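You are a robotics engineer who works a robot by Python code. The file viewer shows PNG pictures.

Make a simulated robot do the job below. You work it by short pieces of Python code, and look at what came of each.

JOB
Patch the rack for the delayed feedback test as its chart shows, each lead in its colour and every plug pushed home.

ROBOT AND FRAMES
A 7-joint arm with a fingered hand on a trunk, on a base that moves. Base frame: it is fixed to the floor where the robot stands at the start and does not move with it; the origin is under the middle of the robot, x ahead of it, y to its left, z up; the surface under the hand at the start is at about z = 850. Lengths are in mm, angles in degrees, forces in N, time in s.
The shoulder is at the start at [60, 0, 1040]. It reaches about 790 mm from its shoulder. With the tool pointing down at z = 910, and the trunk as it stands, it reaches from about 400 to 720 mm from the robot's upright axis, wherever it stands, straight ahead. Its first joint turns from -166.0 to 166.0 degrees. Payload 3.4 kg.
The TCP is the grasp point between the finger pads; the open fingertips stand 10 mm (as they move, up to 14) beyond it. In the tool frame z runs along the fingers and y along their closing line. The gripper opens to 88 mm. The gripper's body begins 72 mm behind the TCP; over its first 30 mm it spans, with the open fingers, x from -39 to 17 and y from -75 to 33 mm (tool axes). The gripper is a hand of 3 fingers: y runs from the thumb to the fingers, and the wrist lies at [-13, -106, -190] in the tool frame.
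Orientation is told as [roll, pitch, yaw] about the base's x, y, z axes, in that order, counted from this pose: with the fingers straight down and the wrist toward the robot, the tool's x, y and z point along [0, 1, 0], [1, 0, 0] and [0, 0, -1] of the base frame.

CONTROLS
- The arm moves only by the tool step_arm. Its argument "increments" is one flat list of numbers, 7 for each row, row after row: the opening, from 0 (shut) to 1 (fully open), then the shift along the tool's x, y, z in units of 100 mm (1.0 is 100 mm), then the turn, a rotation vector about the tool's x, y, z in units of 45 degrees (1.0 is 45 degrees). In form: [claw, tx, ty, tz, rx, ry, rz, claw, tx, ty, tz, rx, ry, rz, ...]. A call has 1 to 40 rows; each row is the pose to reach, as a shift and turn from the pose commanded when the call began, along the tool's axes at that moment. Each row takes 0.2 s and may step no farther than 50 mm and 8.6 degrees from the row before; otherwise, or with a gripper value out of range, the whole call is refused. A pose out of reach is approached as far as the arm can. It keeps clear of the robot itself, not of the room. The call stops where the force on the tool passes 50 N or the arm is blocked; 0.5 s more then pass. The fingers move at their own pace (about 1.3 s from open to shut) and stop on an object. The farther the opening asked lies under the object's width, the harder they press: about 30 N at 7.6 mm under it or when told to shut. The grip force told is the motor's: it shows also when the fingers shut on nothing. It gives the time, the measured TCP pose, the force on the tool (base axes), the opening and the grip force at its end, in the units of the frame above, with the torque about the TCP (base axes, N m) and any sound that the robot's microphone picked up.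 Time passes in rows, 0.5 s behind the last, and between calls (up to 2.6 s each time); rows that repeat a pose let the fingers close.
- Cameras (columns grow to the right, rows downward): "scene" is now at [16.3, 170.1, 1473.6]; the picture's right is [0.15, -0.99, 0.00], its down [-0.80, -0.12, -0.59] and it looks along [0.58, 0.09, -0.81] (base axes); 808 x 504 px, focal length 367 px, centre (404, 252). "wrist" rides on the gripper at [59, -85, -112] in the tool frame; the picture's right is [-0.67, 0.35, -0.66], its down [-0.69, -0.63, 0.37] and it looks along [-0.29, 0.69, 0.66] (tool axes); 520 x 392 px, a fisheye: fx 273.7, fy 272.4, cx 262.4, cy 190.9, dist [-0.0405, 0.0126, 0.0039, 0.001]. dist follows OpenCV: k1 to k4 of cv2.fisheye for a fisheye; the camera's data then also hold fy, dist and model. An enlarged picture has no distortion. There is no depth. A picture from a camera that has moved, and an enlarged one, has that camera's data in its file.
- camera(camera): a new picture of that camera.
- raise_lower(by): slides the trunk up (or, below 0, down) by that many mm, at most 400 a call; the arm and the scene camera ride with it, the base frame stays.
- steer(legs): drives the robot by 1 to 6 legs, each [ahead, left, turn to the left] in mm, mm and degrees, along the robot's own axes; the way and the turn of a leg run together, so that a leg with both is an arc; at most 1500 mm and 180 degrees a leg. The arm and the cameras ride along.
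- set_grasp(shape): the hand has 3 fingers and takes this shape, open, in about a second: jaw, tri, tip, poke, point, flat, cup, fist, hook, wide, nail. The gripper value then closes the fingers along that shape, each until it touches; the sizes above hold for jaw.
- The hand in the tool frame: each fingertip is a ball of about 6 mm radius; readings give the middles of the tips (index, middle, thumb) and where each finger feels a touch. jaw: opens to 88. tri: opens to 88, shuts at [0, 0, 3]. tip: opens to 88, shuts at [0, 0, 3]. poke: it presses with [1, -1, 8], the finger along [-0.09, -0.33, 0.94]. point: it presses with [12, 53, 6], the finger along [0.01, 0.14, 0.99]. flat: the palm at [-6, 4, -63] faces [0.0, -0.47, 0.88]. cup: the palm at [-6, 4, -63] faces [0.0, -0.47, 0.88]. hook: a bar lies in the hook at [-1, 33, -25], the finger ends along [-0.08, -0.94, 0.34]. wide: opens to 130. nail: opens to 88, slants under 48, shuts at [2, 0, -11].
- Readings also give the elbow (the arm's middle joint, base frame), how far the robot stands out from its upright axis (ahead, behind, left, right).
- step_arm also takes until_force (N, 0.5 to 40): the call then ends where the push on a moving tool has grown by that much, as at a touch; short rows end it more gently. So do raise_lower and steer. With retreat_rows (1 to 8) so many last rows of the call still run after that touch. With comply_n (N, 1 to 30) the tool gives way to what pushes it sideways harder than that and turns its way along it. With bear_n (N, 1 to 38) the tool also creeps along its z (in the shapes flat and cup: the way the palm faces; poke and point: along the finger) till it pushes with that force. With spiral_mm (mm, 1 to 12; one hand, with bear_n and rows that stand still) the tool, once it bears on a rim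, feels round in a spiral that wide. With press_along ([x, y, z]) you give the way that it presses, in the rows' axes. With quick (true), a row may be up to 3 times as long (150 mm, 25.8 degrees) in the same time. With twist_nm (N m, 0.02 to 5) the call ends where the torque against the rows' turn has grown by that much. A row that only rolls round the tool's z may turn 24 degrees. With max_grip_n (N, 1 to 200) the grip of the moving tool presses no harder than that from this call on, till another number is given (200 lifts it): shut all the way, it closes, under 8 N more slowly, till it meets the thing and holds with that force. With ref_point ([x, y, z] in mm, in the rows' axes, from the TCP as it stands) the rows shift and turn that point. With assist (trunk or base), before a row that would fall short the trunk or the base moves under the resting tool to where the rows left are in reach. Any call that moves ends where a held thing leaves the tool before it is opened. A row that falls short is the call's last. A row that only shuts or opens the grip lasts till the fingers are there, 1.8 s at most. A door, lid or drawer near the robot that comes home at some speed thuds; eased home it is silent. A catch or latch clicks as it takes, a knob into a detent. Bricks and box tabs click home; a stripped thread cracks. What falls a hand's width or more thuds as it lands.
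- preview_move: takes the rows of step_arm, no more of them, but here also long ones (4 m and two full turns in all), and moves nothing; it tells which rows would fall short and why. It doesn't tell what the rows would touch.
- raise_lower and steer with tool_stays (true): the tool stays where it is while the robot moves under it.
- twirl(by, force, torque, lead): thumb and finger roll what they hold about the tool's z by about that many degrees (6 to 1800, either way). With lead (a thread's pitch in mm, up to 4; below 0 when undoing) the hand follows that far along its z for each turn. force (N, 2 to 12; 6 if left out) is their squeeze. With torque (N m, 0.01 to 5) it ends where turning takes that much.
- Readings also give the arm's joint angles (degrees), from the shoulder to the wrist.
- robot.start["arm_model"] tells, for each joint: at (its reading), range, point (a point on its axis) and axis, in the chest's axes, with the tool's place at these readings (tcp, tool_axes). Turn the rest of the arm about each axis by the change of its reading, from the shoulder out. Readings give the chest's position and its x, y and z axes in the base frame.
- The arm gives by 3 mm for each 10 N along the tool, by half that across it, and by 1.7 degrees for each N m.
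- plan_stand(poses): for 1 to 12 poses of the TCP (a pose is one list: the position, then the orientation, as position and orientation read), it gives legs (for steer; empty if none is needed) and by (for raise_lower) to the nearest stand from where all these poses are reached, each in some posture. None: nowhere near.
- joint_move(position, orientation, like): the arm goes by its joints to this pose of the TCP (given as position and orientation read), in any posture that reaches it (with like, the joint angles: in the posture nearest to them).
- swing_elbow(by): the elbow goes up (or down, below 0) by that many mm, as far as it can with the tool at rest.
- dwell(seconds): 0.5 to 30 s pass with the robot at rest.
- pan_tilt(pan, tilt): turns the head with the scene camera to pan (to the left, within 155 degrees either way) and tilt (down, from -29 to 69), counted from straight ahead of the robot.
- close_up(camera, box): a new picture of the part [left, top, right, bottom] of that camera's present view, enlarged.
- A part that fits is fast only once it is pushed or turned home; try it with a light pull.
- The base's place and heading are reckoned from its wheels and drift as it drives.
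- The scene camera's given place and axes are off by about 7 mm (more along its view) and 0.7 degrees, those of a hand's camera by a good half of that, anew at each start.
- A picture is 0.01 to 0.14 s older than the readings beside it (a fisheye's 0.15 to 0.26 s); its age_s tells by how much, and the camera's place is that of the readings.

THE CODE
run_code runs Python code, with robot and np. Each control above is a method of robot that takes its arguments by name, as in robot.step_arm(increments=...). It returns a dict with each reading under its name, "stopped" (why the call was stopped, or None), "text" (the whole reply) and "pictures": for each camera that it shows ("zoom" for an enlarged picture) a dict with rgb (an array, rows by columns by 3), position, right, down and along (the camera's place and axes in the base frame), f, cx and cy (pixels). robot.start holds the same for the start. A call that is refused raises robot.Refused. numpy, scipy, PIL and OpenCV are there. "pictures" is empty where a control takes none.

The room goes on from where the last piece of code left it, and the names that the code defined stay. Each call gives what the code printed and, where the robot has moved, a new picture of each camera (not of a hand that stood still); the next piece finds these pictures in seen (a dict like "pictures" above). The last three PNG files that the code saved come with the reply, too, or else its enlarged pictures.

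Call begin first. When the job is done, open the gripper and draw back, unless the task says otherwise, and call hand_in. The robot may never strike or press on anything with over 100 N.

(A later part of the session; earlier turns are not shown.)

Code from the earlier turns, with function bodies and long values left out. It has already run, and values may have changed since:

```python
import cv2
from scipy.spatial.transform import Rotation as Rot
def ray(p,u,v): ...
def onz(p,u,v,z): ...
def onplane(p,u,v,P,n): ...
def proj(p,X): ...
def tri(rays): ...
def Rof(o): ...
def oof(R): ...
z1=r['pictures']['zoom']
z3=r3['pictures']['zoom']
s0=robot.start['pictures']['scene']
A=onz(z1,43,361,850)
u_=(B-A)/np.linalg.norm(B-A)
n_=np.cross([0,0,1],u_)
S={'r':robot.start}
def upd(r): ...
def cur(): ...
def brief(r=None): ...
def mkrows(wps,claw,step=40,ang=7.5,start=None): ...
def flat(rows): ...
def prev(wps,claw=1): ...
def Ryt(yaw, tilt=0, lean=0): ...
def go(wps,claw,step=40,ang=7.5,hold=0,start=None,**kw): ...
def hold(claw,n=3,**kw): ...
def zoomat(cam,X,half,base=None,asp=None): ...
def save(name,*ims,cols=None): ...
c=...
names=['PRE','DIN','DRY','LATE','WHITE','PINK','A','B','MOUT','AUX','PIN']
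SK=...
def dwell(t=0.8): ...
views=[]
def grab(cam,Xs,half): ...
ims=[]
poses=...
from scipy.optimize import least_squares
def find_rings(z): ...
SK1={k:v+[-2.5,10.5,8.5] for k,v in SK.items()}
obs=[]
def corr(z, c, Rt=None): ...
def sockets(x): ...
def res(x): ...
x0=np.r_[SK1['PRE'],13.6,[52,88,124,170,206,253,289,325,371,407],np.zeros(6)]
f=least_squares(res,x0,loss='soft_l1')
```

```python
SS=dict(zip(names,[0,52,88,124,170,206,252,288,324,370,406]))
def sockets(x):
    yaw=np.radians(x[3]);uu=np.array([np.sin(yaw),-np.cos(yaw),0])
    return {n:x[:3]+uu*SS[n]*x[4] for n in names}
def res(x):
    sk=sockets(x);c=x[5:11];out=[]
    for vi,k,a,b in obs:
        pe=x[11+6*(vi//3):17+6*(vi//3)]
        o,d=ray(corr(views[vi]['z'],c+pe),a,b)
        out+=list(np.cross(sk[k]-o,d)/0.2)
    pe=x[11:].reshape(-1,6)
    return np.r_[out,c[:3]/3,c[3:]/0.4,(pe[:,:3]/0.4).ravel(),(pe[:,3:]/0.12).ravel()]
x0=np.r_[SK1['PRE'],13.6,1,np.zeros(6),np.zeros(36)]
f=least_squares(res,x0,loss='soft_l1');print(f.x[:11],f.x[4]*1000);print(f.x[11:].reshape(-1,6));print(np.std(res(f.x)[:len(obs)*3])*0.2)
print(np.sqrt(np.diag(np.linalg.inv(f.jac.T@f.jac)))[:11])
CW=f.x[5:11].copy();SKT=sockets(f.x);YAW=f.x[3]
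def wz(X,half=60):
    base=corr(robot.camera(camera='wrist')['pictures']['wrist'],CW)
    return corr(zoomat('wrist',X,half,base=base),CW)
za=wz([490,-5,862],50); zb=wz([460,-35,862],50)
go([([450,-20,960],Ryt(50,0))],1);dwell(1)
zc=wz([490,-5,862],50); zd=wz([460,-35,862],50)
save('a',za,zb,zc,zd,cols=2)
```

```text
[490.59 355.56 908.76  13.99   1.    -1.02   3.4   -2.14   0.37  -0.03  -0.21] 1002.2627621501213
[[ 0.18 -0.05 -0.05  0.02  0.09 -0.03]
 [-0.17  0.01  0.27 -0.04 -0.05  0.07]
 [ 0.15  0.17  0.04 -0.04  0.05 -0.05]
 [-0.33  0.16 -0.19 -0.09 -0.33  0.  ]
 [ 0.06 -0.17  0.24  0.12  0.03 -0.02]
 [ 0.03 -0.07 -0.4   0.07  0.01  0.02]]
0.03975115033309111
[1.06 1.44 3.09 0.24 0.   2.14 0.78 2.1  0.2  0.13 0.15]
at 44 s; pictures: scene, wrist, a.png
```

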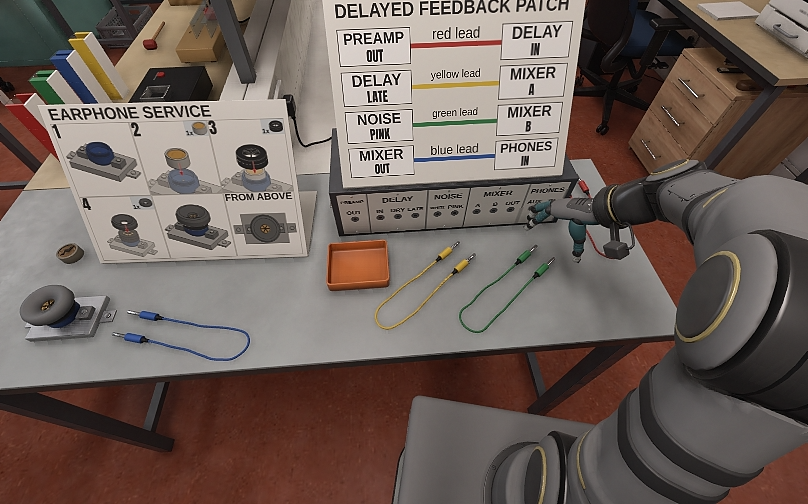

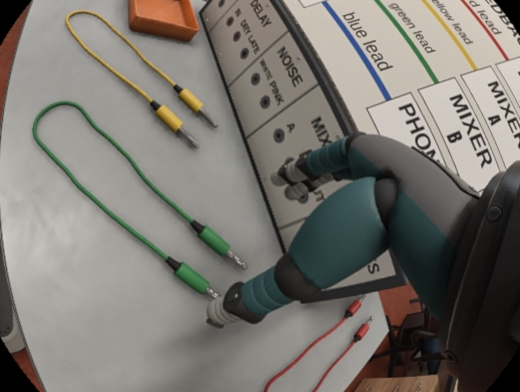

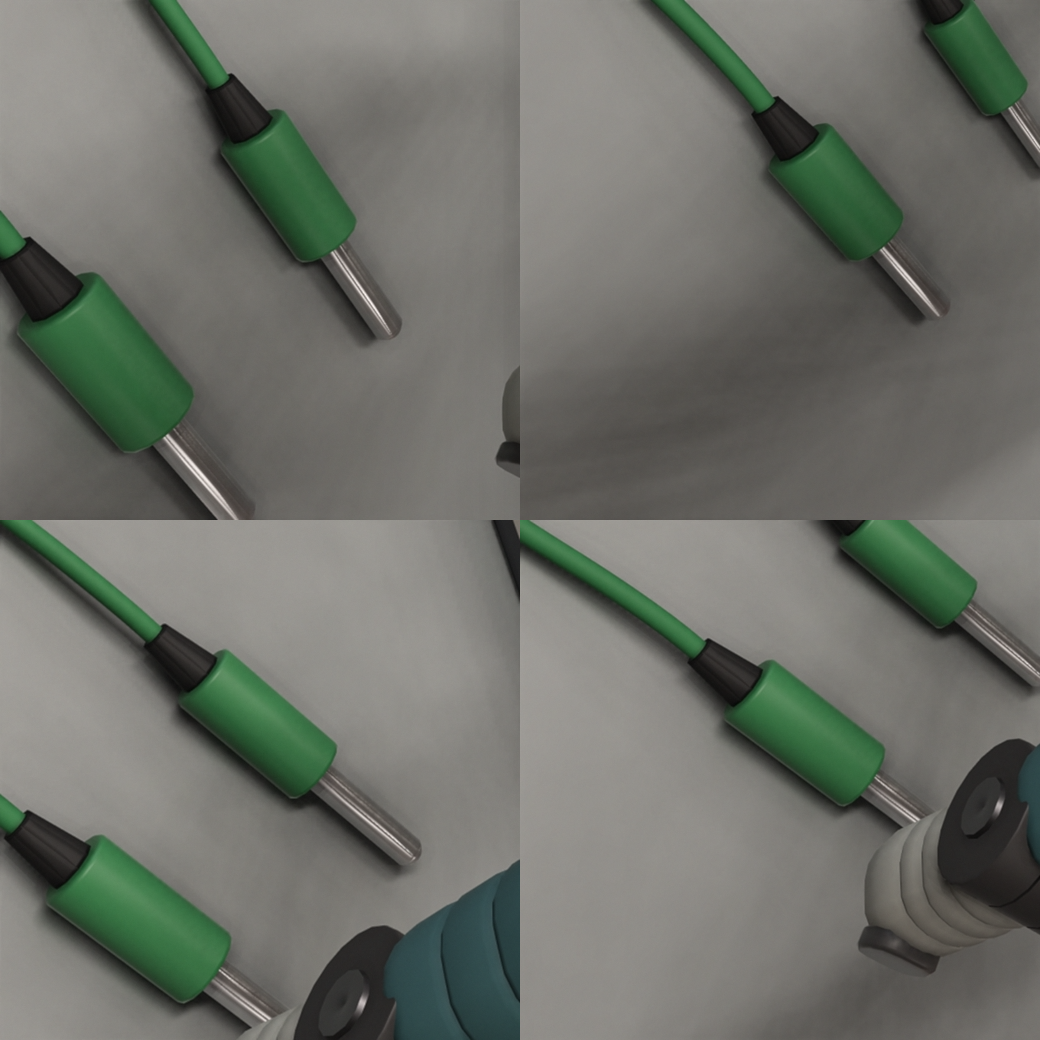

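```python
def projN(p,X):
    d=np.array(X,float)-p['position']
    w=d@p['along']
    return np.c_[p['cx']+p['f']*(d@p['right'])/w,p['cy']+p['f']*(d@p['down'])/w]
def circ(C,a,r,n=40):
    e1=np.cross(a,[0.01,0.02,1]);e1/=np.linalg.norm(e1);e2=np.cross(a,e1)
    t=np.linspace(0,2*np.pi,n,endpoint=False)
    return C+r*(np.outer(np.cos(t),e1)+np.outer(np.sin(t),e2))
def hull(z,C0,C1,a,r0,r1=None):
    q=projN(z,np.vstack([circ(C0,a,r0),circ(C1,a,r1 or r0)]))
    i=cv2.convexHull(q.astype(np.float32),returnPoints=False)[:,0]
    return q[i]
def sdist(H,pts):
    e=np.roll(H,-1,0)-H;L=np.linalg.norm(e,axis=1);k=L>1e-6
    n=np.c_[e[k,1],-e[k,0]]/L[k,None];Hk=H[k]
    if np.mean(np.sum(n*(Hk-H.mean(0)),1))<0:n=-n
    return (pts@n.T-np.sum(n*Hk,1)).max(1)
def cmask(rgb,col):
    f=cv2.GaussianBlur(rgb,(0,0),0.8).astype(float)+4;R,G,B=f[...,0],f[...,1],f[...,2]
    if col=='green': m=(G>1.35*R)&(G>1.25*B)
    if col=='red': m=(R>1.75*G)&(R>1.6*B)&(G<1.35*B)
    if col=='yellow': m=(R>1.6*B)&(G>1.45*B)&(G>0.65*R)
    if col=='blue': m=(B>1.6*R)&(B>1.25*G)
    return m.astype(np.uint8)
def contour_pts(z,col,X,rad=22):
    m=cmask(z['rgb'],col);sc=z['f']/np.dot(X-z['position'],z['along'])
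    k=max(3,int(sc*1.5)|1); m=cv2.morphologyEx(m,cv2.MORPH_CLOSE,cv2.getStructuringElement(cv2.MORPH_ELLIPSE,(k,k)))
    n,lab,st,cen=cv2.connectedComponentsWithStats(m)
    dt=cv2.distanceTransform(m,cv2.DIST_L2,3);c=proj(z,X)
    cand=[i for i in range(1,n) if dt[lab==i].max()>sc*3.2]
    i=min(cand,key=lambda i:np.linalg.norm(cen[i]-c))
    cs,_=cv2.findContours((lab==i).astype(np.uint8),cv2.RETR_EXTERNAL,cv2.CHAIN_APPROX_NONE)
    p=max(cs,key=len)[:,0,:].astype(float)
    H,W=m.shape;p=p[(p[:,0]>1)&(p[:,1]>1)&(p[:,0]<W-2)&(p[:,1]<H-2)]
    hl=cv2.convexHull(p.astype(np.float32))[:,0,:].astype(float)
    p=p[sdist(hl,p)>-1.5]
    return p[::2],cen[i]
def axis(az,el): 
    az,el=np.radians([az,el]);return np.array([np.cos(az)*np.cos(el),np.sin(az)*np.cos(el),np.sin(el)])
PL=dict(rb=7.5,Lb=30,rp=3.17,Lp=27)
def draw(z,C,a,img=None,col=(255,0,255)):
    img=(z['rgb'] if img is None else img).copy()
    for H in (hull(z,C-a*PL['Lb']/2,C+a*PL['Lb']/2,a,PL['rb']),hull(z,C+a*PL['Lb']/2,C+a*(PL['Lb']/2+PL['Lp']),a,PL['rp'])):
        cv2.polylines(img,[(H*16).astype(np.int32)],True,col,1,cv2.LINE_AA,4)
    return img
for zs,X in (((za,zc),np.array([490.,-5,862])),((zb,zd),np.array([460.,-35,862]))):
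    pts=[contour_pts(z,'green',X)[0] for z in zs]
    def rs(x):
        a=axis(x[3],x[4]);return np.concatenate([sdist(hull(z,x[:3]-a*x[6]/2,x[:3]+a*x[6]/2,a,x[5]),p) for z,p in zip(zs,pts)])
    g=least_squares(rs,np.r_[X,-40,0,7.5,30],loss='soft_l1',diff_step=1e-5);print(g.x,np.std(rs(g.x)))
    if zs[0] is za: gA=g.x
tp,e=tri([ray(za,391,332),ray(zc,413,855-520)]);print(tp,e,np.linalg.norm(tp-gA[:3])-gA[6]/2)
PL.update(rb=gA[5],Lb=gA[6])
save('a',draw(za,gA[:3],axis(*gA[3:5])),draw(zc,gA[:3],axis(*gA[3:5])))
```

```text
[489.77   3.   856.73 -36.95  -2.63   6.67  29.93] 0.6814152750288425
[461.82 -31.97 857.15 -37.46  -2.94   6.75  29.8 ] 0.588581093715371
[525.1  -24.77 855.99] [0.13792269142903885, 0.13792269142915192] 29.977289120959515
at 44 s; pictures: a.png
```

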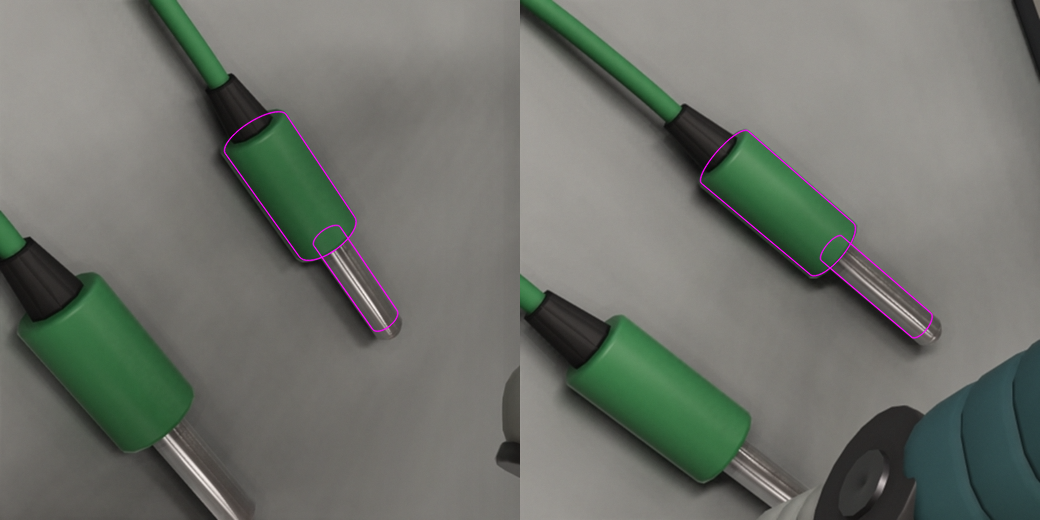

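```python
PL.update(rb=6.85,Lb=30,Lp=30)
cz=corr(c['pictures']['zoom'],CW)
for t,b_ in (((309,128),(283,183)),((362,156),(339,211))):
    T=onz(cz,*t,857);Bk=onz(cz,*b_,857);d=T-Bk;print(T,Bk,np.linalg.norm(d),np.degrees(np.arctan2(d[1],d[0])))
print('rack corner',onz(cz,146,236,850),'tab',onz(cz,238,135,853),'table corner',onz(cz,444,151,850),onz(cz,296,519,850),'loop',onz(cz,205,450,852))
AM=robot.start['arm_model']
def fk(q):
    T=np.eye(4);pts=[]
    for i in range(7):
        a=np.array(AM['axis'][i]);a/=np.linalg.norm(a);p=np.array(AM['point'][i])
        pts.append(T[:3,:3]@p+T[:3,3])
        Ri=Rot.from_rotvec(a*np.radians(q[i]-AM['at'][i])).as_matrix()
        M=np.eye(4);M[:3,:3]=Ri;M[:3,3]=p-Ri@p;T=T@M
    return T[:3,:3]@np.array(AM['tcp'])+T[:3,3],T[:3,:3]@np.array(AM['tool_axes']).T,np.array(pts)
print(fk(S['r']['joint angles'])[0]+S['r']['chest position'],S['r']['position'])
NN=axis(YAW,0);UU=np.array([NN[1],-NN[0],0])
def pz(P,R): return [*map(float,P),*map(float,oof(R))]
ins=[pz(SKT[k]-NN*d,Ryt(YAW+90,20)) for k in ('PRE','A','PIN') for d in (18,70)]
print(robot.plan_stand(poses=ins)['text'])
print(robot.plan_stand(poses=[pz([718,-140,860],Ryt(80,20))])['text'])
print(robot.plan_stand(poses=ins+[pz([718,-140,860],Ryt(80,20))])['text'])
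print(robot.plan_stand(poses=[pz([245,690,860],Ryt(160,20))])['text'])
```

```text
Traceback (most recent call last):
  File "code11", line 3, in <module>
    cz=corr(c['pictures']['zoom'],CW)
            ~^^^^^^^^^^^^
TypeError: 'float' object is not subscriptable
at 44 s; pictures: none, as the robot has not moved
```

```python
ims=[]
for p,t in ((40,69),(-45,65)):
    upd(robot.pan_tilt(pan=p,tilt=t)); ims.append(robot.camera(camera='scene')['pictures']['scene'])
    print(ims[-1]['position'])
upd(robot.pan_tilt(pan=8.8,tilt=54))
save('a',*ims)
sL,sR=ims
```

```text
[ -15.4  196.4 1456. ]
[ -15.2  113.2 1460. ]
at 51 s; pictures: scene, wrist, a.png
```

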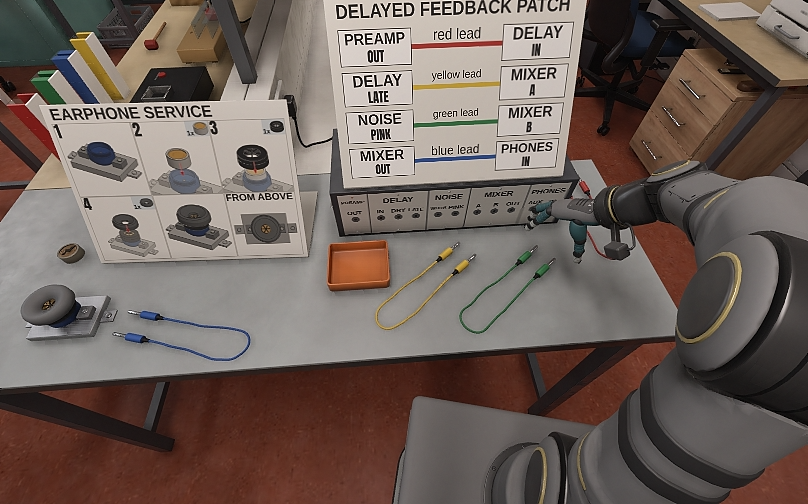

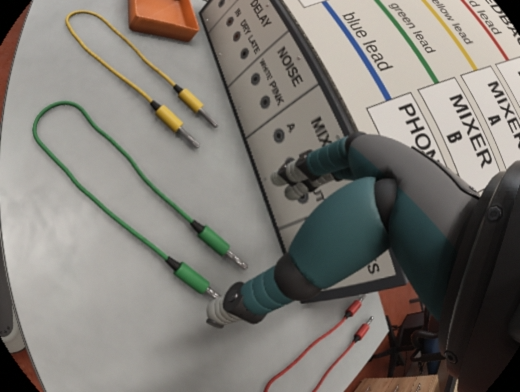

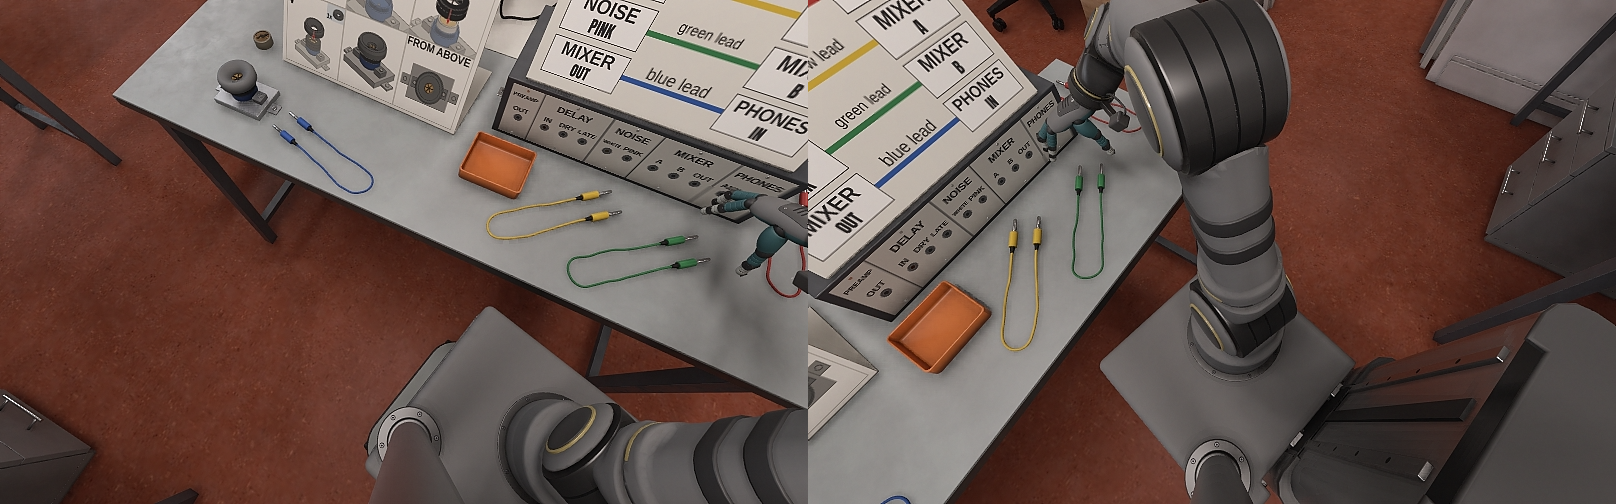

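```python
AM=robot.start['arm_model']
def fk(q):
    T=np.eye(4);pts=[]
    for i in range(7):
        a=np.array(AM['axis'][i]);a/=np.linalg.norm(a);p=np.array(AM['point'][i])
        pts.append(T[:3,:3]@p+T[:3,3])
        Ri=Rot.from_rotvec(a*np.radians(q[i]-AM['at'][i])).as_matrix()
        M=np.eye(4);M[:3,:3]=Ri;M[:3,3]=p-Ri@p;T=T@M
    return T[:3,:3]@np.array(AM['tcp'])+T[:3,3],T[:3,:3]@np.array(AM['tool_axes']).T,np.array(pts)
print(fk(S['r']['joint angles'])[0]+S['r']['chest position'],S['r']['position'])
NN=axis(YAW,0);UU=np.array([NN[1],-NN[0],0])
def pz(P,R): return [*map(float,P),*map(float,oof(R))]
ins=[pz(SKT[k]-NN*d,Ryt(YAW+90,20)) for k in ('PRE','A','PIN') for d in (18,70)]
print(robot.plan_stand(poses=ins)['text'])
print(robot.plan_stand(poses=[pz([718,-140,860],Ryt(80,20))])['text'])
print(robot.plan_stand(poses=ins+[pz([718,-140,860],Ryt(80,20))])['text'])
print(robot.plan_stand(poses=[pz([245,690,860],Ryt(160,20))])['text'])
go([([480,-100,1000],Ryt(40,10)),([600,-200,1010],Ryt(30,0))],1);dwell(1);brief()
zr=wz([715,-115,857],70)
save('a',zr)
```

```text
[449.49 -19.64 960.1 ] [451.1, -18.8, 959.3]
legs: [[75.0, 0.0, 0.0]]
by: -100.0
legs: [[300.0, 0.0, 0.0], [0.0, 0.0, 15.0]]
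by: -200.0
legs: [[300.0, 0.0, 0.0], [0.0, 0.0, 15.0]]
by: -200.0
legs: [[-75.0, 300.0, 0.0]]
by: 0.0
{'stopped': None, 'time': 56.1, 'position': [599.4, -200.2, 1011.4], 'orientation': [-0.3, 0.1, 29.9], 'force': [0.8, 0.5, 0.6], 'torque': [0.04, -0.01, -0.01], 'gripper_width': 81.4, 'finger_force': 0.1, 'joint angles': [22.5, 47.4, -16.5, 48.5, 47.2, 71.1, -72.2], 'elbow': [253.8, -91.5, 1192.3]}
at 56 s; pictures: scene, wrist, a.png
```

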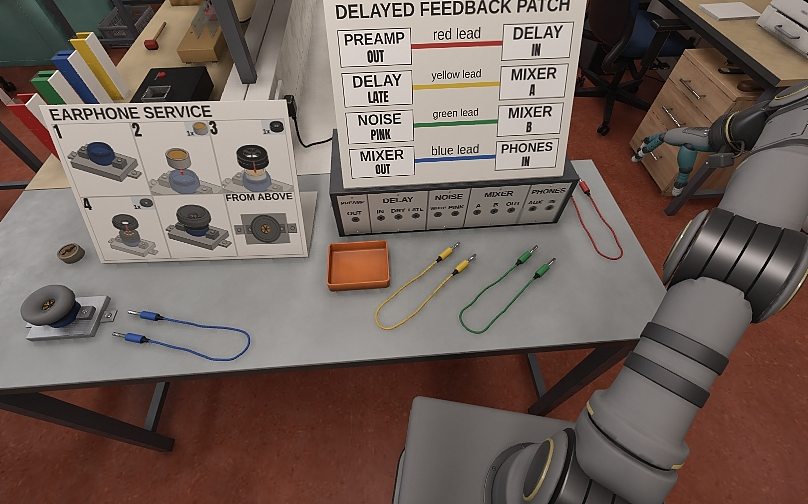

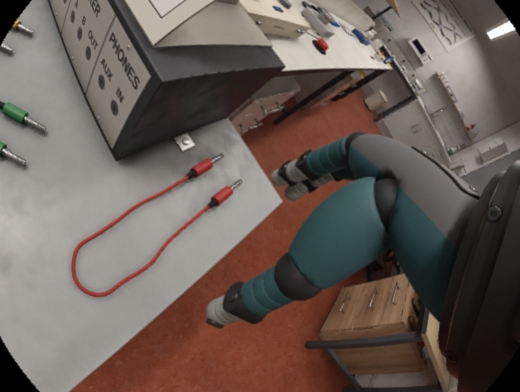

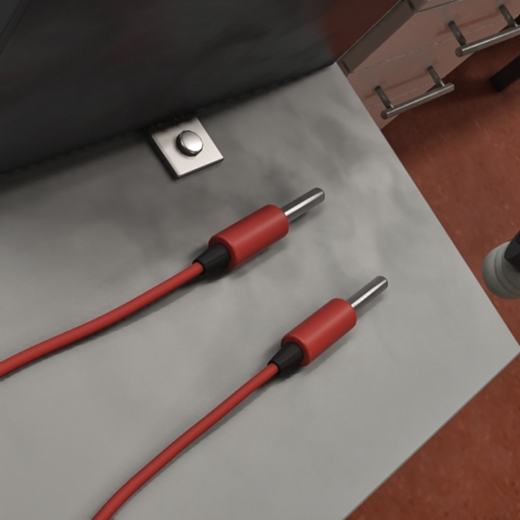

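```python
def fit_table(zs,col,X,az0,zfix=857,verbose=True):
    zs=zs if isinstance(zs,(list,tuple)) else [zs]
    pts=[contour_pts(z,col,np.array(X,float))[0] for z in zs]
    c0=contour_pts(zs[0],col,np.array(X,float))[1]; X0=onz(zs[0],*c0,zfix or 857)
    def unpack(x): return (np.array([x[0],x[1],zfix or x[3]]),axis(x[2],0))
    def rs(x):
        C,a=unpack(x);return np.concatenate([sdist(hull(z,C-a*15,C+a*15,a,PL['rb']),p) for z,p in zip(zs,pts)])
    x0=[X0[0],X0[1],az0]+([] if zfix else [857])
    g=least_squares(rs,x0,loss='soft_l1',diff_step=1e-5);C,a=unpack(g.x)
    if verbose: print(col,C,'az %.1f'%g.x[2],'res %.2f'%np.median(np.abs(rs(g.x))))
    return C,g.x[2]
Ca,aa=fit_table(zr,'red',onz(zr,250,235,857),0);Cb,ab=fit_table(zr,'red',onz(zr,320,330,857),0)
def nu(X): return np.array([X@NN,X@UU,X[2]])
print(nu(Ca),nu(Cb),'rack back corner',nu(onz(zr,335,63,850)),'sock',nu(SKT['PRE']),nu(SKT['PIN']))
print('plate corner',tri([ray(s0,415,397),ray(sL,489,306),ray(sR,1101-808,364)]))
print('leg foot',nu(onz(s0,535,414,0)),nu(onz(sL,590,380,0)),'left leg',nu(onz(s0,170,450,0)),nu(onz(sL,274,241,0)))
print('edge',nu(onz(s0,690,335,850)),nu(onz(s0,0,389,850)),nu(onz(s0,591,160,850)))
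print('tray',[nu(onz(s0,*q,875)) for q in ((328,243),(386,240),(390,282),(327,286))])
print('chart2',[nu(onz(s0,*q,850)) for q in ((103,263),(307,256))],tri([ray(s0,307,256),ray(sL,455,133)]))
```

```text
red [ 706.14 -101.08  857.  ] az 17.8 res 0.80
red [ 719.39 -143.52  857.  ] az 17.3 res 0.93
[660.76 268.79 857.  ] [663.36 313.18 857.  ] rack back corner [768.72 213.95 850.  ] sock [ 562.   -226.41  908.76] [562.   180.51 908.76]
plate corner (array([168.42, 176.36, 877.67]), [0.7938433810743831, 4.648080341297731, 5.379463185989407])
leg foot [325.32 358.36   0.  ] [384.6  411.28   0.  ] left leg [ 326.73 -973.86    0.  ] [ 340.27 -967.37    0.  ]
edge [275.22 377.15 850.  ] [ 288.82 -809.77  850.  ] [752.63 384.45 850.  ]
tray [array([ 525.09, -274.58,  875.  ]), array([ 522.03, -155.63,  875.  ]), array([ 420.5 , -154.37,  875.  ]), array([ 422.55, -273.42,  875.  ])]
chart2 [array([ 534.73, -737.9 ,  850.  ]), array([ 514.37, -321.85,  850.  ])] (array([364.24, 399.47, 938.54]), [0.6582463634285687, 0.658246363428552])
at 56 s; pictures: none, as the robot has not moved
```

```python
def ik(P,R,q0,chest,heading=0):
    Rh=Rot.from_euler('z',heading,degrees=True).as_matrix()
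    Pc=Rh.T@(np.array(P,float)-chest);Rc=Rh.T@R
    lo,hi=np.array(AM['range']).T
    def rs(q):
        p,r_,_=fk(q);return np.r_[p-Pc,np.degrees(Rot.from_matrix(r_.T@Rc).as_rotvec())*4,(q-q0)*0.01]
    g=least_squares(rs,np.clip(q0,lo+1,hi-1),bounds=(lo,hi));return g.x,np.linalg.norm(g.fun[:6])
def W(n,u,z): return NN*n+UU*u+np.array([0,0,z])
q0=np.array([12.7,30,2.4,70,46.3,71.7,-138.4])
for uo in (260,300,340):
    print(uo,ik(Cb,Ryt(107.3,20),q0,W(30,uo,1040),14))
go([([480,-170,1050],Ryt(60,10)),([390,-60,1060],Ryt(90,20))],1)
r=upd(robot.steer(legs=[[0,0,14],[0,-300,0],[25,0,0]]));print(r['text'])
```

```text
260 (array([  16.55,   64.11,   -1.23,   47.68,   45.26,   71.52, -133.46]), np.float64(0.004086798508887501))
300 (array([  12.74,   60.51,   -0.6 ,   54.23,   46.06,   66.66, -132.72]), np.float64(0.0025921942730838684))
340 (array([   8.86,   58.2 ,    0.06,   58.43,   46.69,   62.45, -131.14]), np.float64(0.00186701164659818))
time: 64.2
position: [490.7, -244.7, 1061.6]
orientation: [-20.2, -0.5, 104.3]
force: [1.0, 0.0, 0.1]
torque: [0.0, 0.0, 0.02]
gripper_width: 81.4
finger_force: 0.0
shape: jaw
fingertips: [[4.7, 49.3, 1.6], [-8.5, 50.0, 3.3], [1.0, -50.2, 1.3]]
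joint angles: [23.8, -3.8, -7.2, 110.8, 41.6, 81.5, -137.2]
elbow: [175.3, -274.7, 1300.2]
trunk travel left (down, up): [-513.0, 77.0]
robot x, y, heading: [97.9, -284.3, 14.3]
stands out: [408.0, 266.0, 279.0, 281.0]
chest position: [97.6, -283.8, 1039.5]
chest axes: [[0.9682, 0.2502, 0.0003], [-0.2502, 0.9682, -0.0003], [-0.0004, 0.0002, 1.0]]
head pan, tilt: [8.9, 54.1]
at 64 s; pictures: scene, wrist
```

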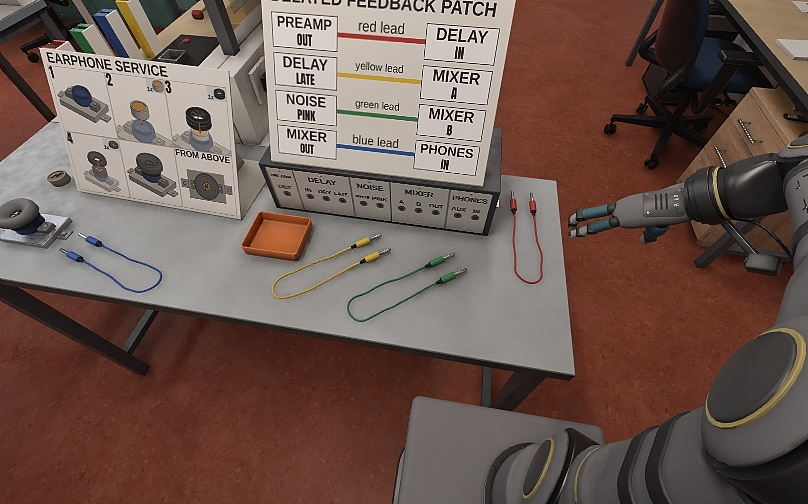

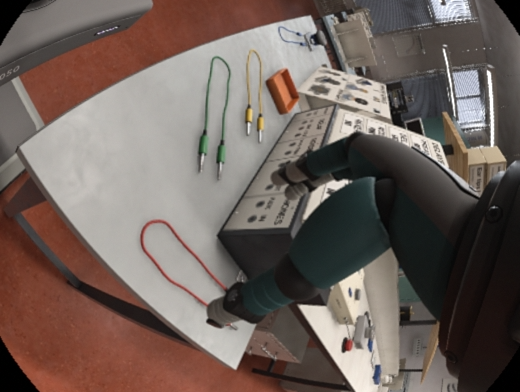

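```python
def settle(P,R,claw,tol=0.6,n=3):
    for i in range(n):
        dwell(0.5);p,r_=cur()
        e=np.linalg.norm(p-P);ea=np.degrees(np.linalg.norm(Rot.from_matrix(r_.T@R).as_rotvec()))
        if e<tol and ea<0.45: break
        go([(P,R)],claw,hold=1)
    return cur()[0]-P
Rg=Ryt(107.3,20)
go([(W(600,320,980),Rg),(Cb+[0,0,70]-NN*20,Rg)],0.35,step=30);dwell(1);brief()
z=wz(Cb,60)
C,az=fit_table(z,'red',Cb,17)
def sz(X,half=42):
    base=corr(robot.camera(camera='scene')['pictures']['scene'],CS)
    return corr(zoomat('scene',X,half,base=base,asp=1.6),CS)
CS=np.zeros(6)
save('a',draw(z,C,axis(az,0)),sz(Cb))
```

```text
{'stopped': None, 'time': 69.7, 'position': [699.1, -147.9, 926.6], 'orientation': [-19.6, -0.2, 107.2], 'force': [0.0, -0.2, -0.4], 'torque': [-0.03, 0.0, 0.02], 'gripper_width': 29.6, 'finger_force': 0.1, 'joint angles': [14.2, 49.9, 0.3, 59.7, 43.8, 70.6, -128.7], 'elbow': [378.5, -268.8, 1183.8]}
red [ 717.2  -142.26  857.  ] az 17.9 res 0.67
at 70 s; pictures: scene, wrist, a.png
```

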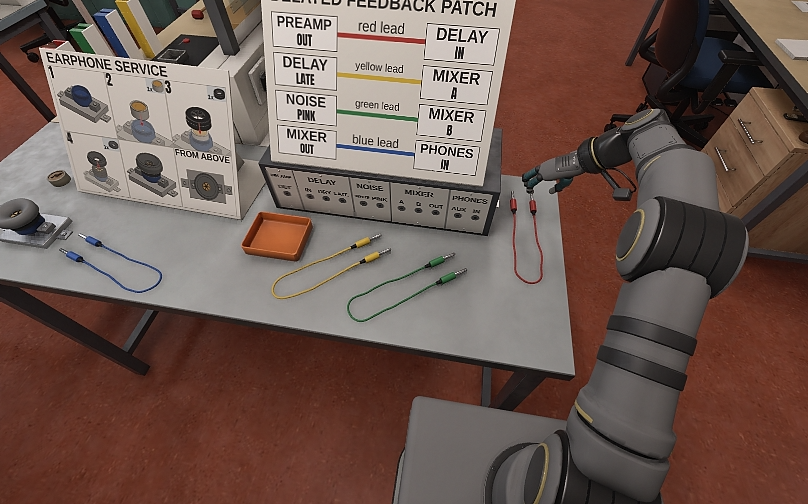

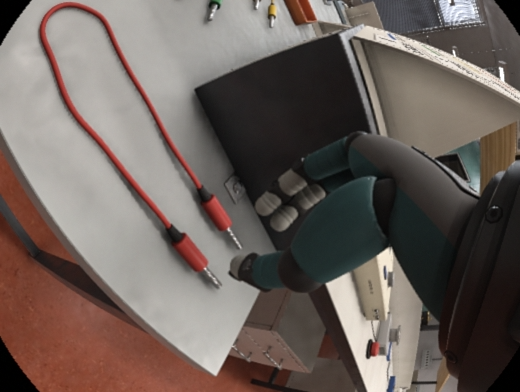

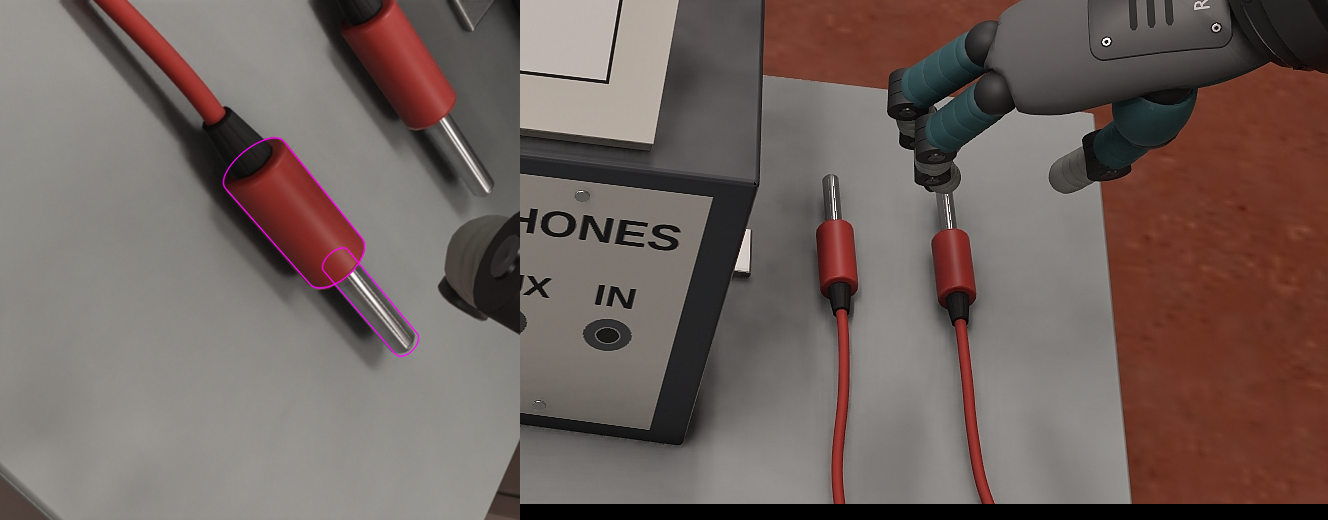

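```python
G=np.array([-1.5,0,2.7])
def grasp_pose(C,az,tilt=20,back=2.5,lean=0):
    a=axis(az,0);R=Rot.from_rotvec(a*np.radians(lean)).as_matrix()@Ryt(az+90,tilt)
    return C-a*back-R@G,R
Pg,Rg=grasp_pose(C,az)
go([(Pg+[0,0,25],Rg)],0.35,step=20);print(settle(Pg+[0,0,25],Rg,0.35))
f0=np.array(S['r']['force'])
r=go([(Pg+[0,0,-4],Rg)],0.35,step=2,until_force=3);brief();print(Pg)
print(r['text'])
save('a',wz(C,60),sz(C))
```

```text
[-0.3  -0.06  0.38]
STOPPED stopped in row 14: the force on the tool changed by as much as was asked; the commanded pose now lies on the row's line, as far along as the tool got
{'stopped': "stopped in row 14: the force on the tool changed by as much as was asked; the commanded pose now lies on the row's line, as far along as the tool got", 'time': 77.2, 'position': [712.0, -143.6, 861.7], 'orientation': [-19.6, 0.0, 107.7], 'force': [-0.4, -0.1, 2.9], 'torque': [0.03, 0.02, 0.02], 'gripper_width': 29.2, 'finger_force': 0.0, 'joint angles': [14.7, 59.5, 1.6, 54.8, 43.8, 67.1, -132.0], 'elbow': [398.1, -268.7, 1142.8]}
[ 712.6  -143.74  859.02]
time: 77.2
position: [712.0, -143.6, 861.7]
orientation: [-19.6, 0.0, 107.7]
force: [-0.4, -0.1, 2.9]
torque: [0.03, 0.02, 0.02]
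gripper_width: 29.2
finger_force: 0.0
shape: jaw
fingertips: [[4.9, 21.0, 4.2], [-8.3, 21.2, 2.5], [0.1, -22.0, 3.0]]
touch: [[8.3, 22.6, 10.1], -, -]
joint angles: [14.7, 59.5, 1.6, 54.8, 43.8, 67.1, -132.0]
elbow: [398.1, -268.7, 1142.8]
joints allow a turn about the tool's z of: [70.0, -20.0]
trunk travel left (down, up): [-513.0, 77.0]
robot x, y, heading: [97.8, -284.3, 14.3]
stands out: [648.0, 266.0, 279.0, 281.0]
chest position: [97.7, -283.8, 1039.5]
chest axes: [[0.9682, 0.2502, 0.0002], [-0.2502, 0.9682, -0.0003], [-0.0003, 0.0002, 1.0]]
head pan, tilt: [8.9, 54.1]
stopped in row 14: the force on the tool changed by as much as was asked; the commanded pose now lies on the row's line, as far along as the tool got
at 77 s; pictures: scene, wrist, a.png
```

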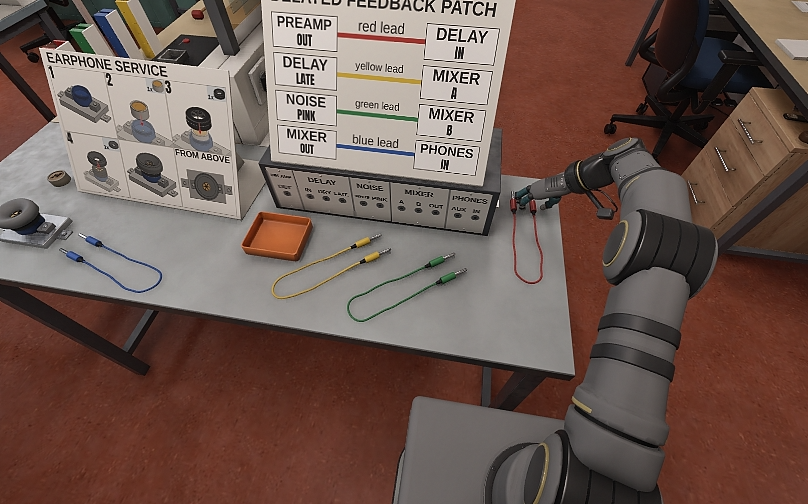

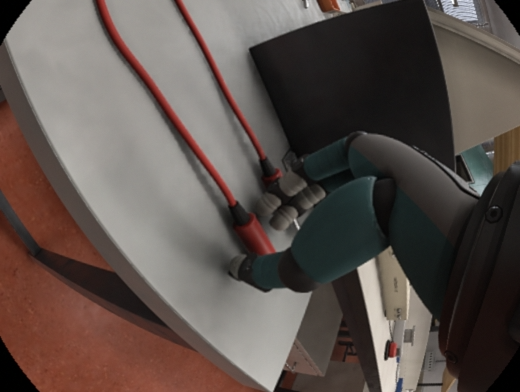

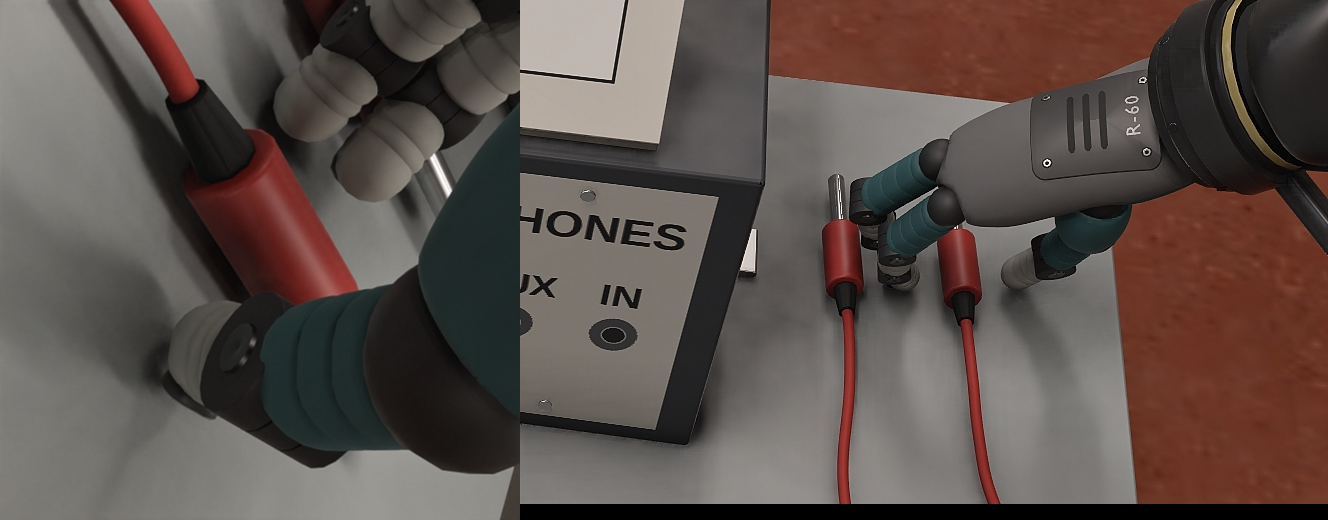

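```python
def tips(r=None):
    r=r or S['r'];print({k:r.get(k) for k in ('position','force','torque','gripper_width','finger_force','fingertips','touch')})
P,R=cur()
go([(P+[0,0,0.5],R)],0.35)
r=hold(0.2,2,max_grip_n=20);tips()
r=hold(0,6);tips()
a1=wz(C,50)
P,R=cur()
go([(P+[0,0,30],R)],0,step=6);dwell(0.6);tips()
P,R=cur()
save('a',a1,wz(P,50),sz(P))
```

```text
{'position': [712.4, -143.7, 861.4], 'force': [0.6, 0.0, 0.4], 'torque': [0.02, 0.0, -0.01], 'gripper_width': 15.0, 'finger_force': 1.4, 'fingertips': [[4.6, 11.8, 2.6], [-8.9, 15.0, 2.8], [0.9, -12.1, 1.6]], 'touch': [[4.6, 6.2, 4.4], None, [1.0, -5.4, 2.8]]}
{'position': [712.3, -144.6, 862.6], 'force': [0.6, 0.1, 2.5], 'torque': [0.02, -0.04, -0.01], 'gripper_width': 11.2, 'finger_force': 20.1, 'fingertips': [[8.2, 10.0, 3.2], [-9.4, 12.0, 2.1], [0.7, -9.0, 0.3]], 'touch': [[7.4, 6.6, 3.4], [-10.2, 8.7, 6.8], [0.9, -5.0, 2.3]]}
{'position': [711.9, -145.9, 891.9], 'force': [0.2, 0.9, -0.1], 'torque': [0.02, 0.01, 0.0], 'gripper_width': 9.7, 'finger_force': 19.8, 'fingertips': [[3.3, 11.1, 3.2], [-8.3, 10.2, 2.3], [2.1, -8.0, 2.1]], 'touch': [[3.4, 9.3, 4.1], [-5.6, 6.9, 6.2], [2.1, -4.3, 2.5]]}
at 83 s; pictures: scene, wrist, a.png
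```

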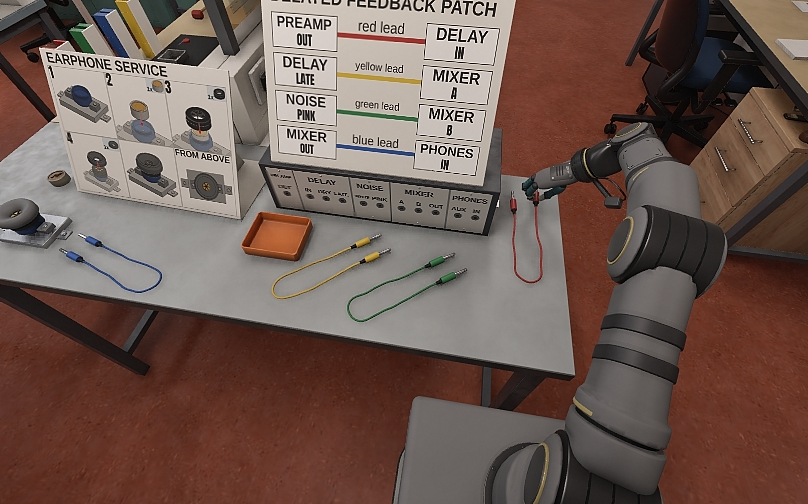

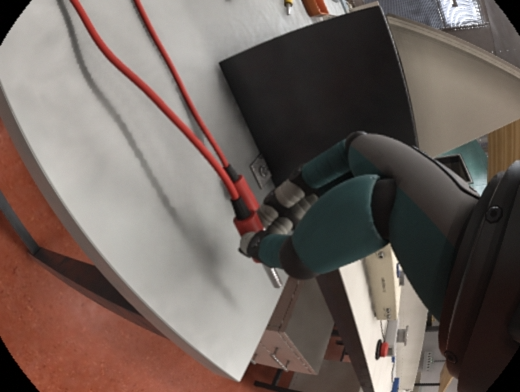

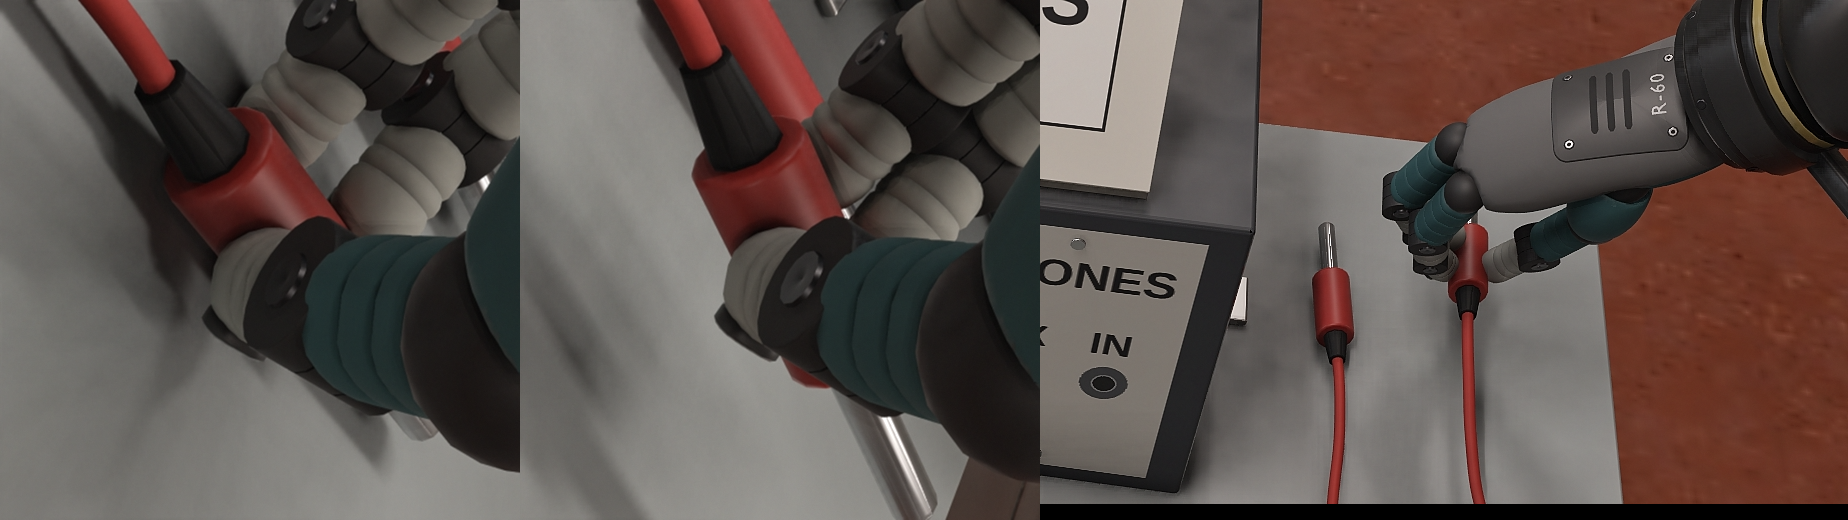

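```python
P,R=cur()
zw=wz(P+R@[-12,0,8],62); zs=sz(P,30)
save('a',cv2.resize(zw['rgb'],None,fx=1.5,fy=1.5),cv2.resize(zs['rgb'],None,fx=1.5,fy=1.5))
```

```text
at 83 s; pictures: a.png
```

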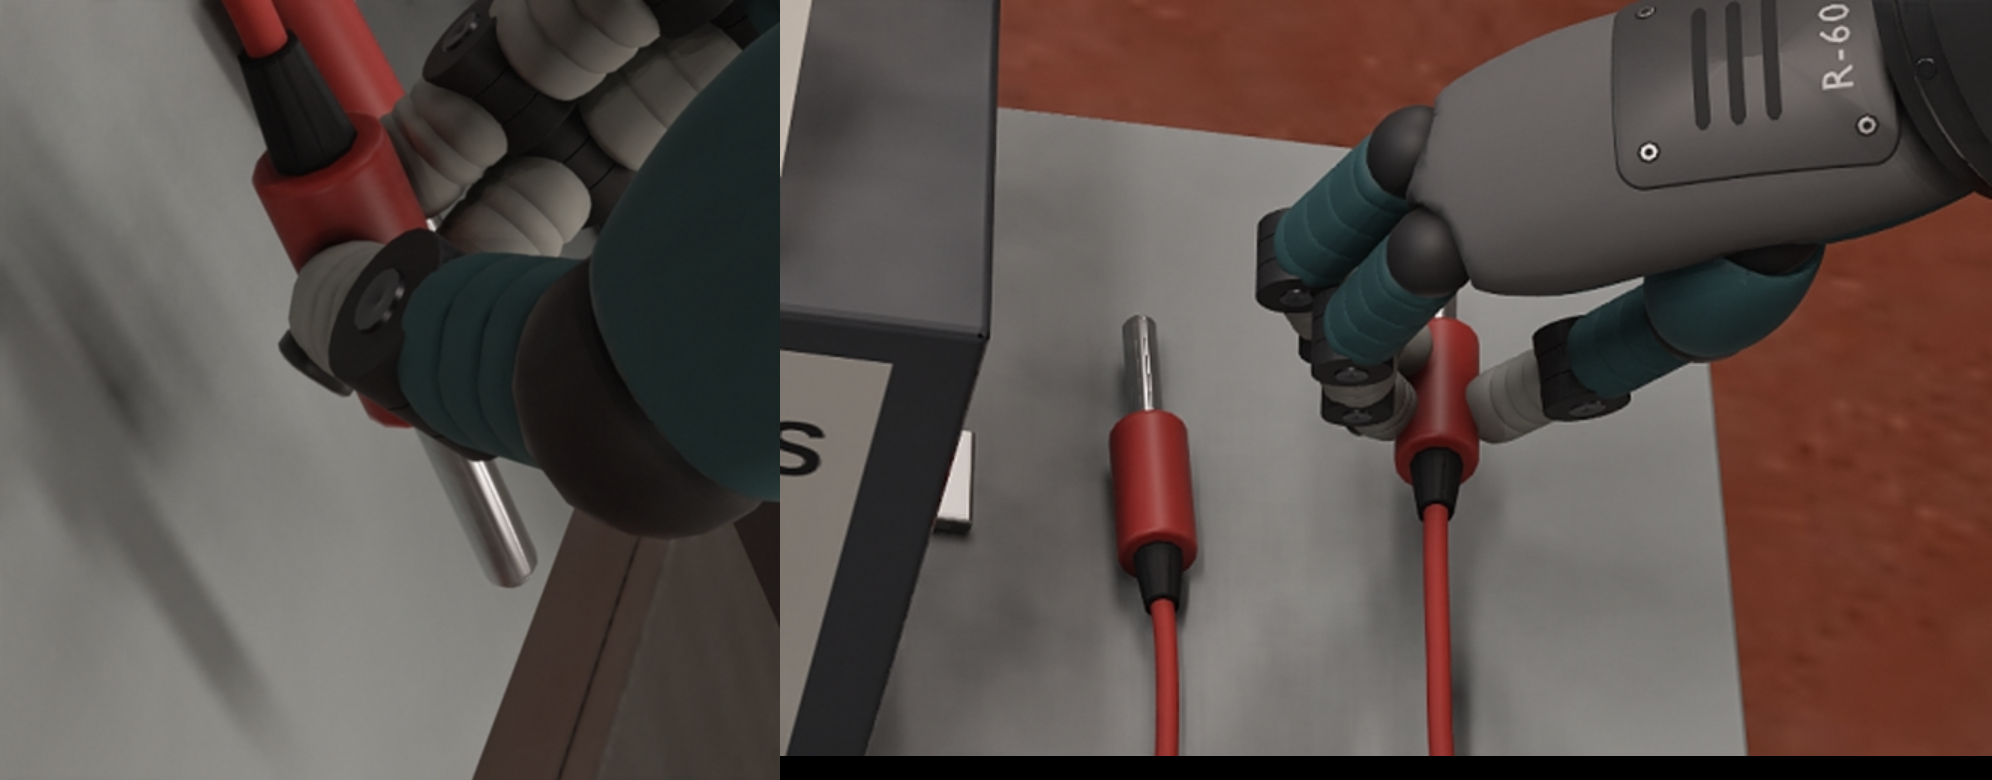

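```python
def plane_n(z,p,q):
    n=np.cross(ray(z,*p)[1],ray(z,*q)[1]);return n/np.linalg.norm(n)
def azel(a): return np.degrees(np.arctan2(a[1],a[0])),np.degrees(np.arcsin(a[2]/np.linalg.norm(a)))
n1=plane_n(zw,np.array((267,45))/1.5,np.array((512,572))/1.5);n2=plane_n(zs,np.array((655,512))/1.5,np.array((664,305))/1.5)
a=np.cross(n1,n2);print(np.linalg.norm(a));a/=np.linalg.norm(a);a*=np.sign(a@NN);print(azel(a),R.T@a)
X1=onplane(zw,267/1.5,45/1.5,zs['position'],n2);X2=onplane(zw,512/1.5,572/1.5,zs['position'],n2);print(R.T@(X1-P),R.T@(X2-P),np.linalg.norm(X1-X2))
```

```text
0.8951019547766038
(np.float64(9.725336532766558), np.float64(0.001469851833460262)) [-0.93 -0.14  0.33]
[ 25.74  -2.57 -16.25] [-33.59 -11.51   4.97] 63.64735388597457
at 83 s; pictures: none, as the robot has not moved
```

```python
def ring_centres(z,P0,SKref,tol=17):
    out={}
    for x,y,p in find_rings(z):
        Q=np.array([onplane(z,a,b,P0,NN) for a,b in p])
        (cx,cy),(a,b),t=cv2.fitEllipse(np.c_[Q@UU,Q[:,2]].astype(np.float32))
        X=Q.mean(0);X=X+UU*(cx-X@UU);X[2]=cy
        k=min(names,key=lambda n:np.linalg.norm(SKref[n]-X))
        if np.linalg.norm(SKref[k]-X)<tol and min(a,b)>12.5 and max(a,b)<19: out[k]=proj(z,X)
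    return out
rc=ring_centres(z1,SKT['A'],SKT);print(rc.keys())
ZT=856.6
gp=[(np.array([489.77,3.0,856.7]),-37),(np.array([461.82,-31.97,857.1]),-37.4)]
gpts=[contour_pts(z3,'green',onz(z3,*q,857))[0] for q in ((575,153),(638,199))]
Cin,azin=fit_table(corr(robot.camera(camera='wrist')['pictures']['wrist'],CW) and z,'red',onz(z,400,70,857),17) if False else (None,None)
Ci,ai=fit_table(z,'red',onz(z,400,70,857),17)
ipts=contour_pts(zs,'red',onz(zs,248,325,857))[0]
def rs(c):
    zz=corr(z1,c);out=[]
    for k,q in rc.items():
        o,d=ray(zz,*q);out+=list(np.cross(SKT[k]-o,d)/0.7)
    zz=corr(z3,c)
    for (C_,az_),p in zip(gp,gpts):
        a=axis(az_,0);out+=list(sdist(hull(zz,C_-a*15,C_+a*15,a,6.8),p)/np.sqrt(len(p))*2)
    zz=corr(zs,c);a=axis(ai,0);out+=list(sdist(hull(zz,Ci-a*15,Ci+a*15,a,6.8),ipts)/np.sqrt(len(ipts))*1)
    return np.r_[out,c[:2]/5,c[2]/8,c[3:]/0.6]
g=least_squares(rs,np.zeros(6)+0.01,diff_step=None,x_scale=[1,1,1,.1,.1,.1]);print(g.x,g.cost);print(rs(g.x)[:3*len(rc)].reshape(-1,3)*0.7)
CS=g.x.copy()
zs2=corr(zs,CS)
n2=plane_n(zs2,np.array((655,512))/1.5,np.array((664,305))/1.5)
X1=onplane(zw,267/1.5,45/1.5,zs2['position'],n2);X2=onplane(zw,512/1.5,572/1.5,zs2['position'],n2);print(R.T@(X1-P),R.T@(X2-P),np.linalg.norm(X1-X2),azel(X2-X1))
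z3c=corr(z3,CS);im=draw(z3c,gp[0][0],axis(gp[0][1],0));im=draw(z3c,gp[1][0],axis(gp[1][1],0),im)
save('a',im,draw(zs2,Ci,axis(ai,0)))
```

```text
dict_keys([])
red [703.8  -99.37 857.  ] az 17.9 res 0.29
[-1.89 -4.86 -4.97 -0.25 -0.73 -1.1 ] 9.132111926454362
[]
[22.05  7.61 -4.74] [-45.71  -1.22  20.82] 72.95500217556943 (np.float64(10.853017361831668), np.float64(-0.9699977466695863))
at 83 s; pictures: a.png
```

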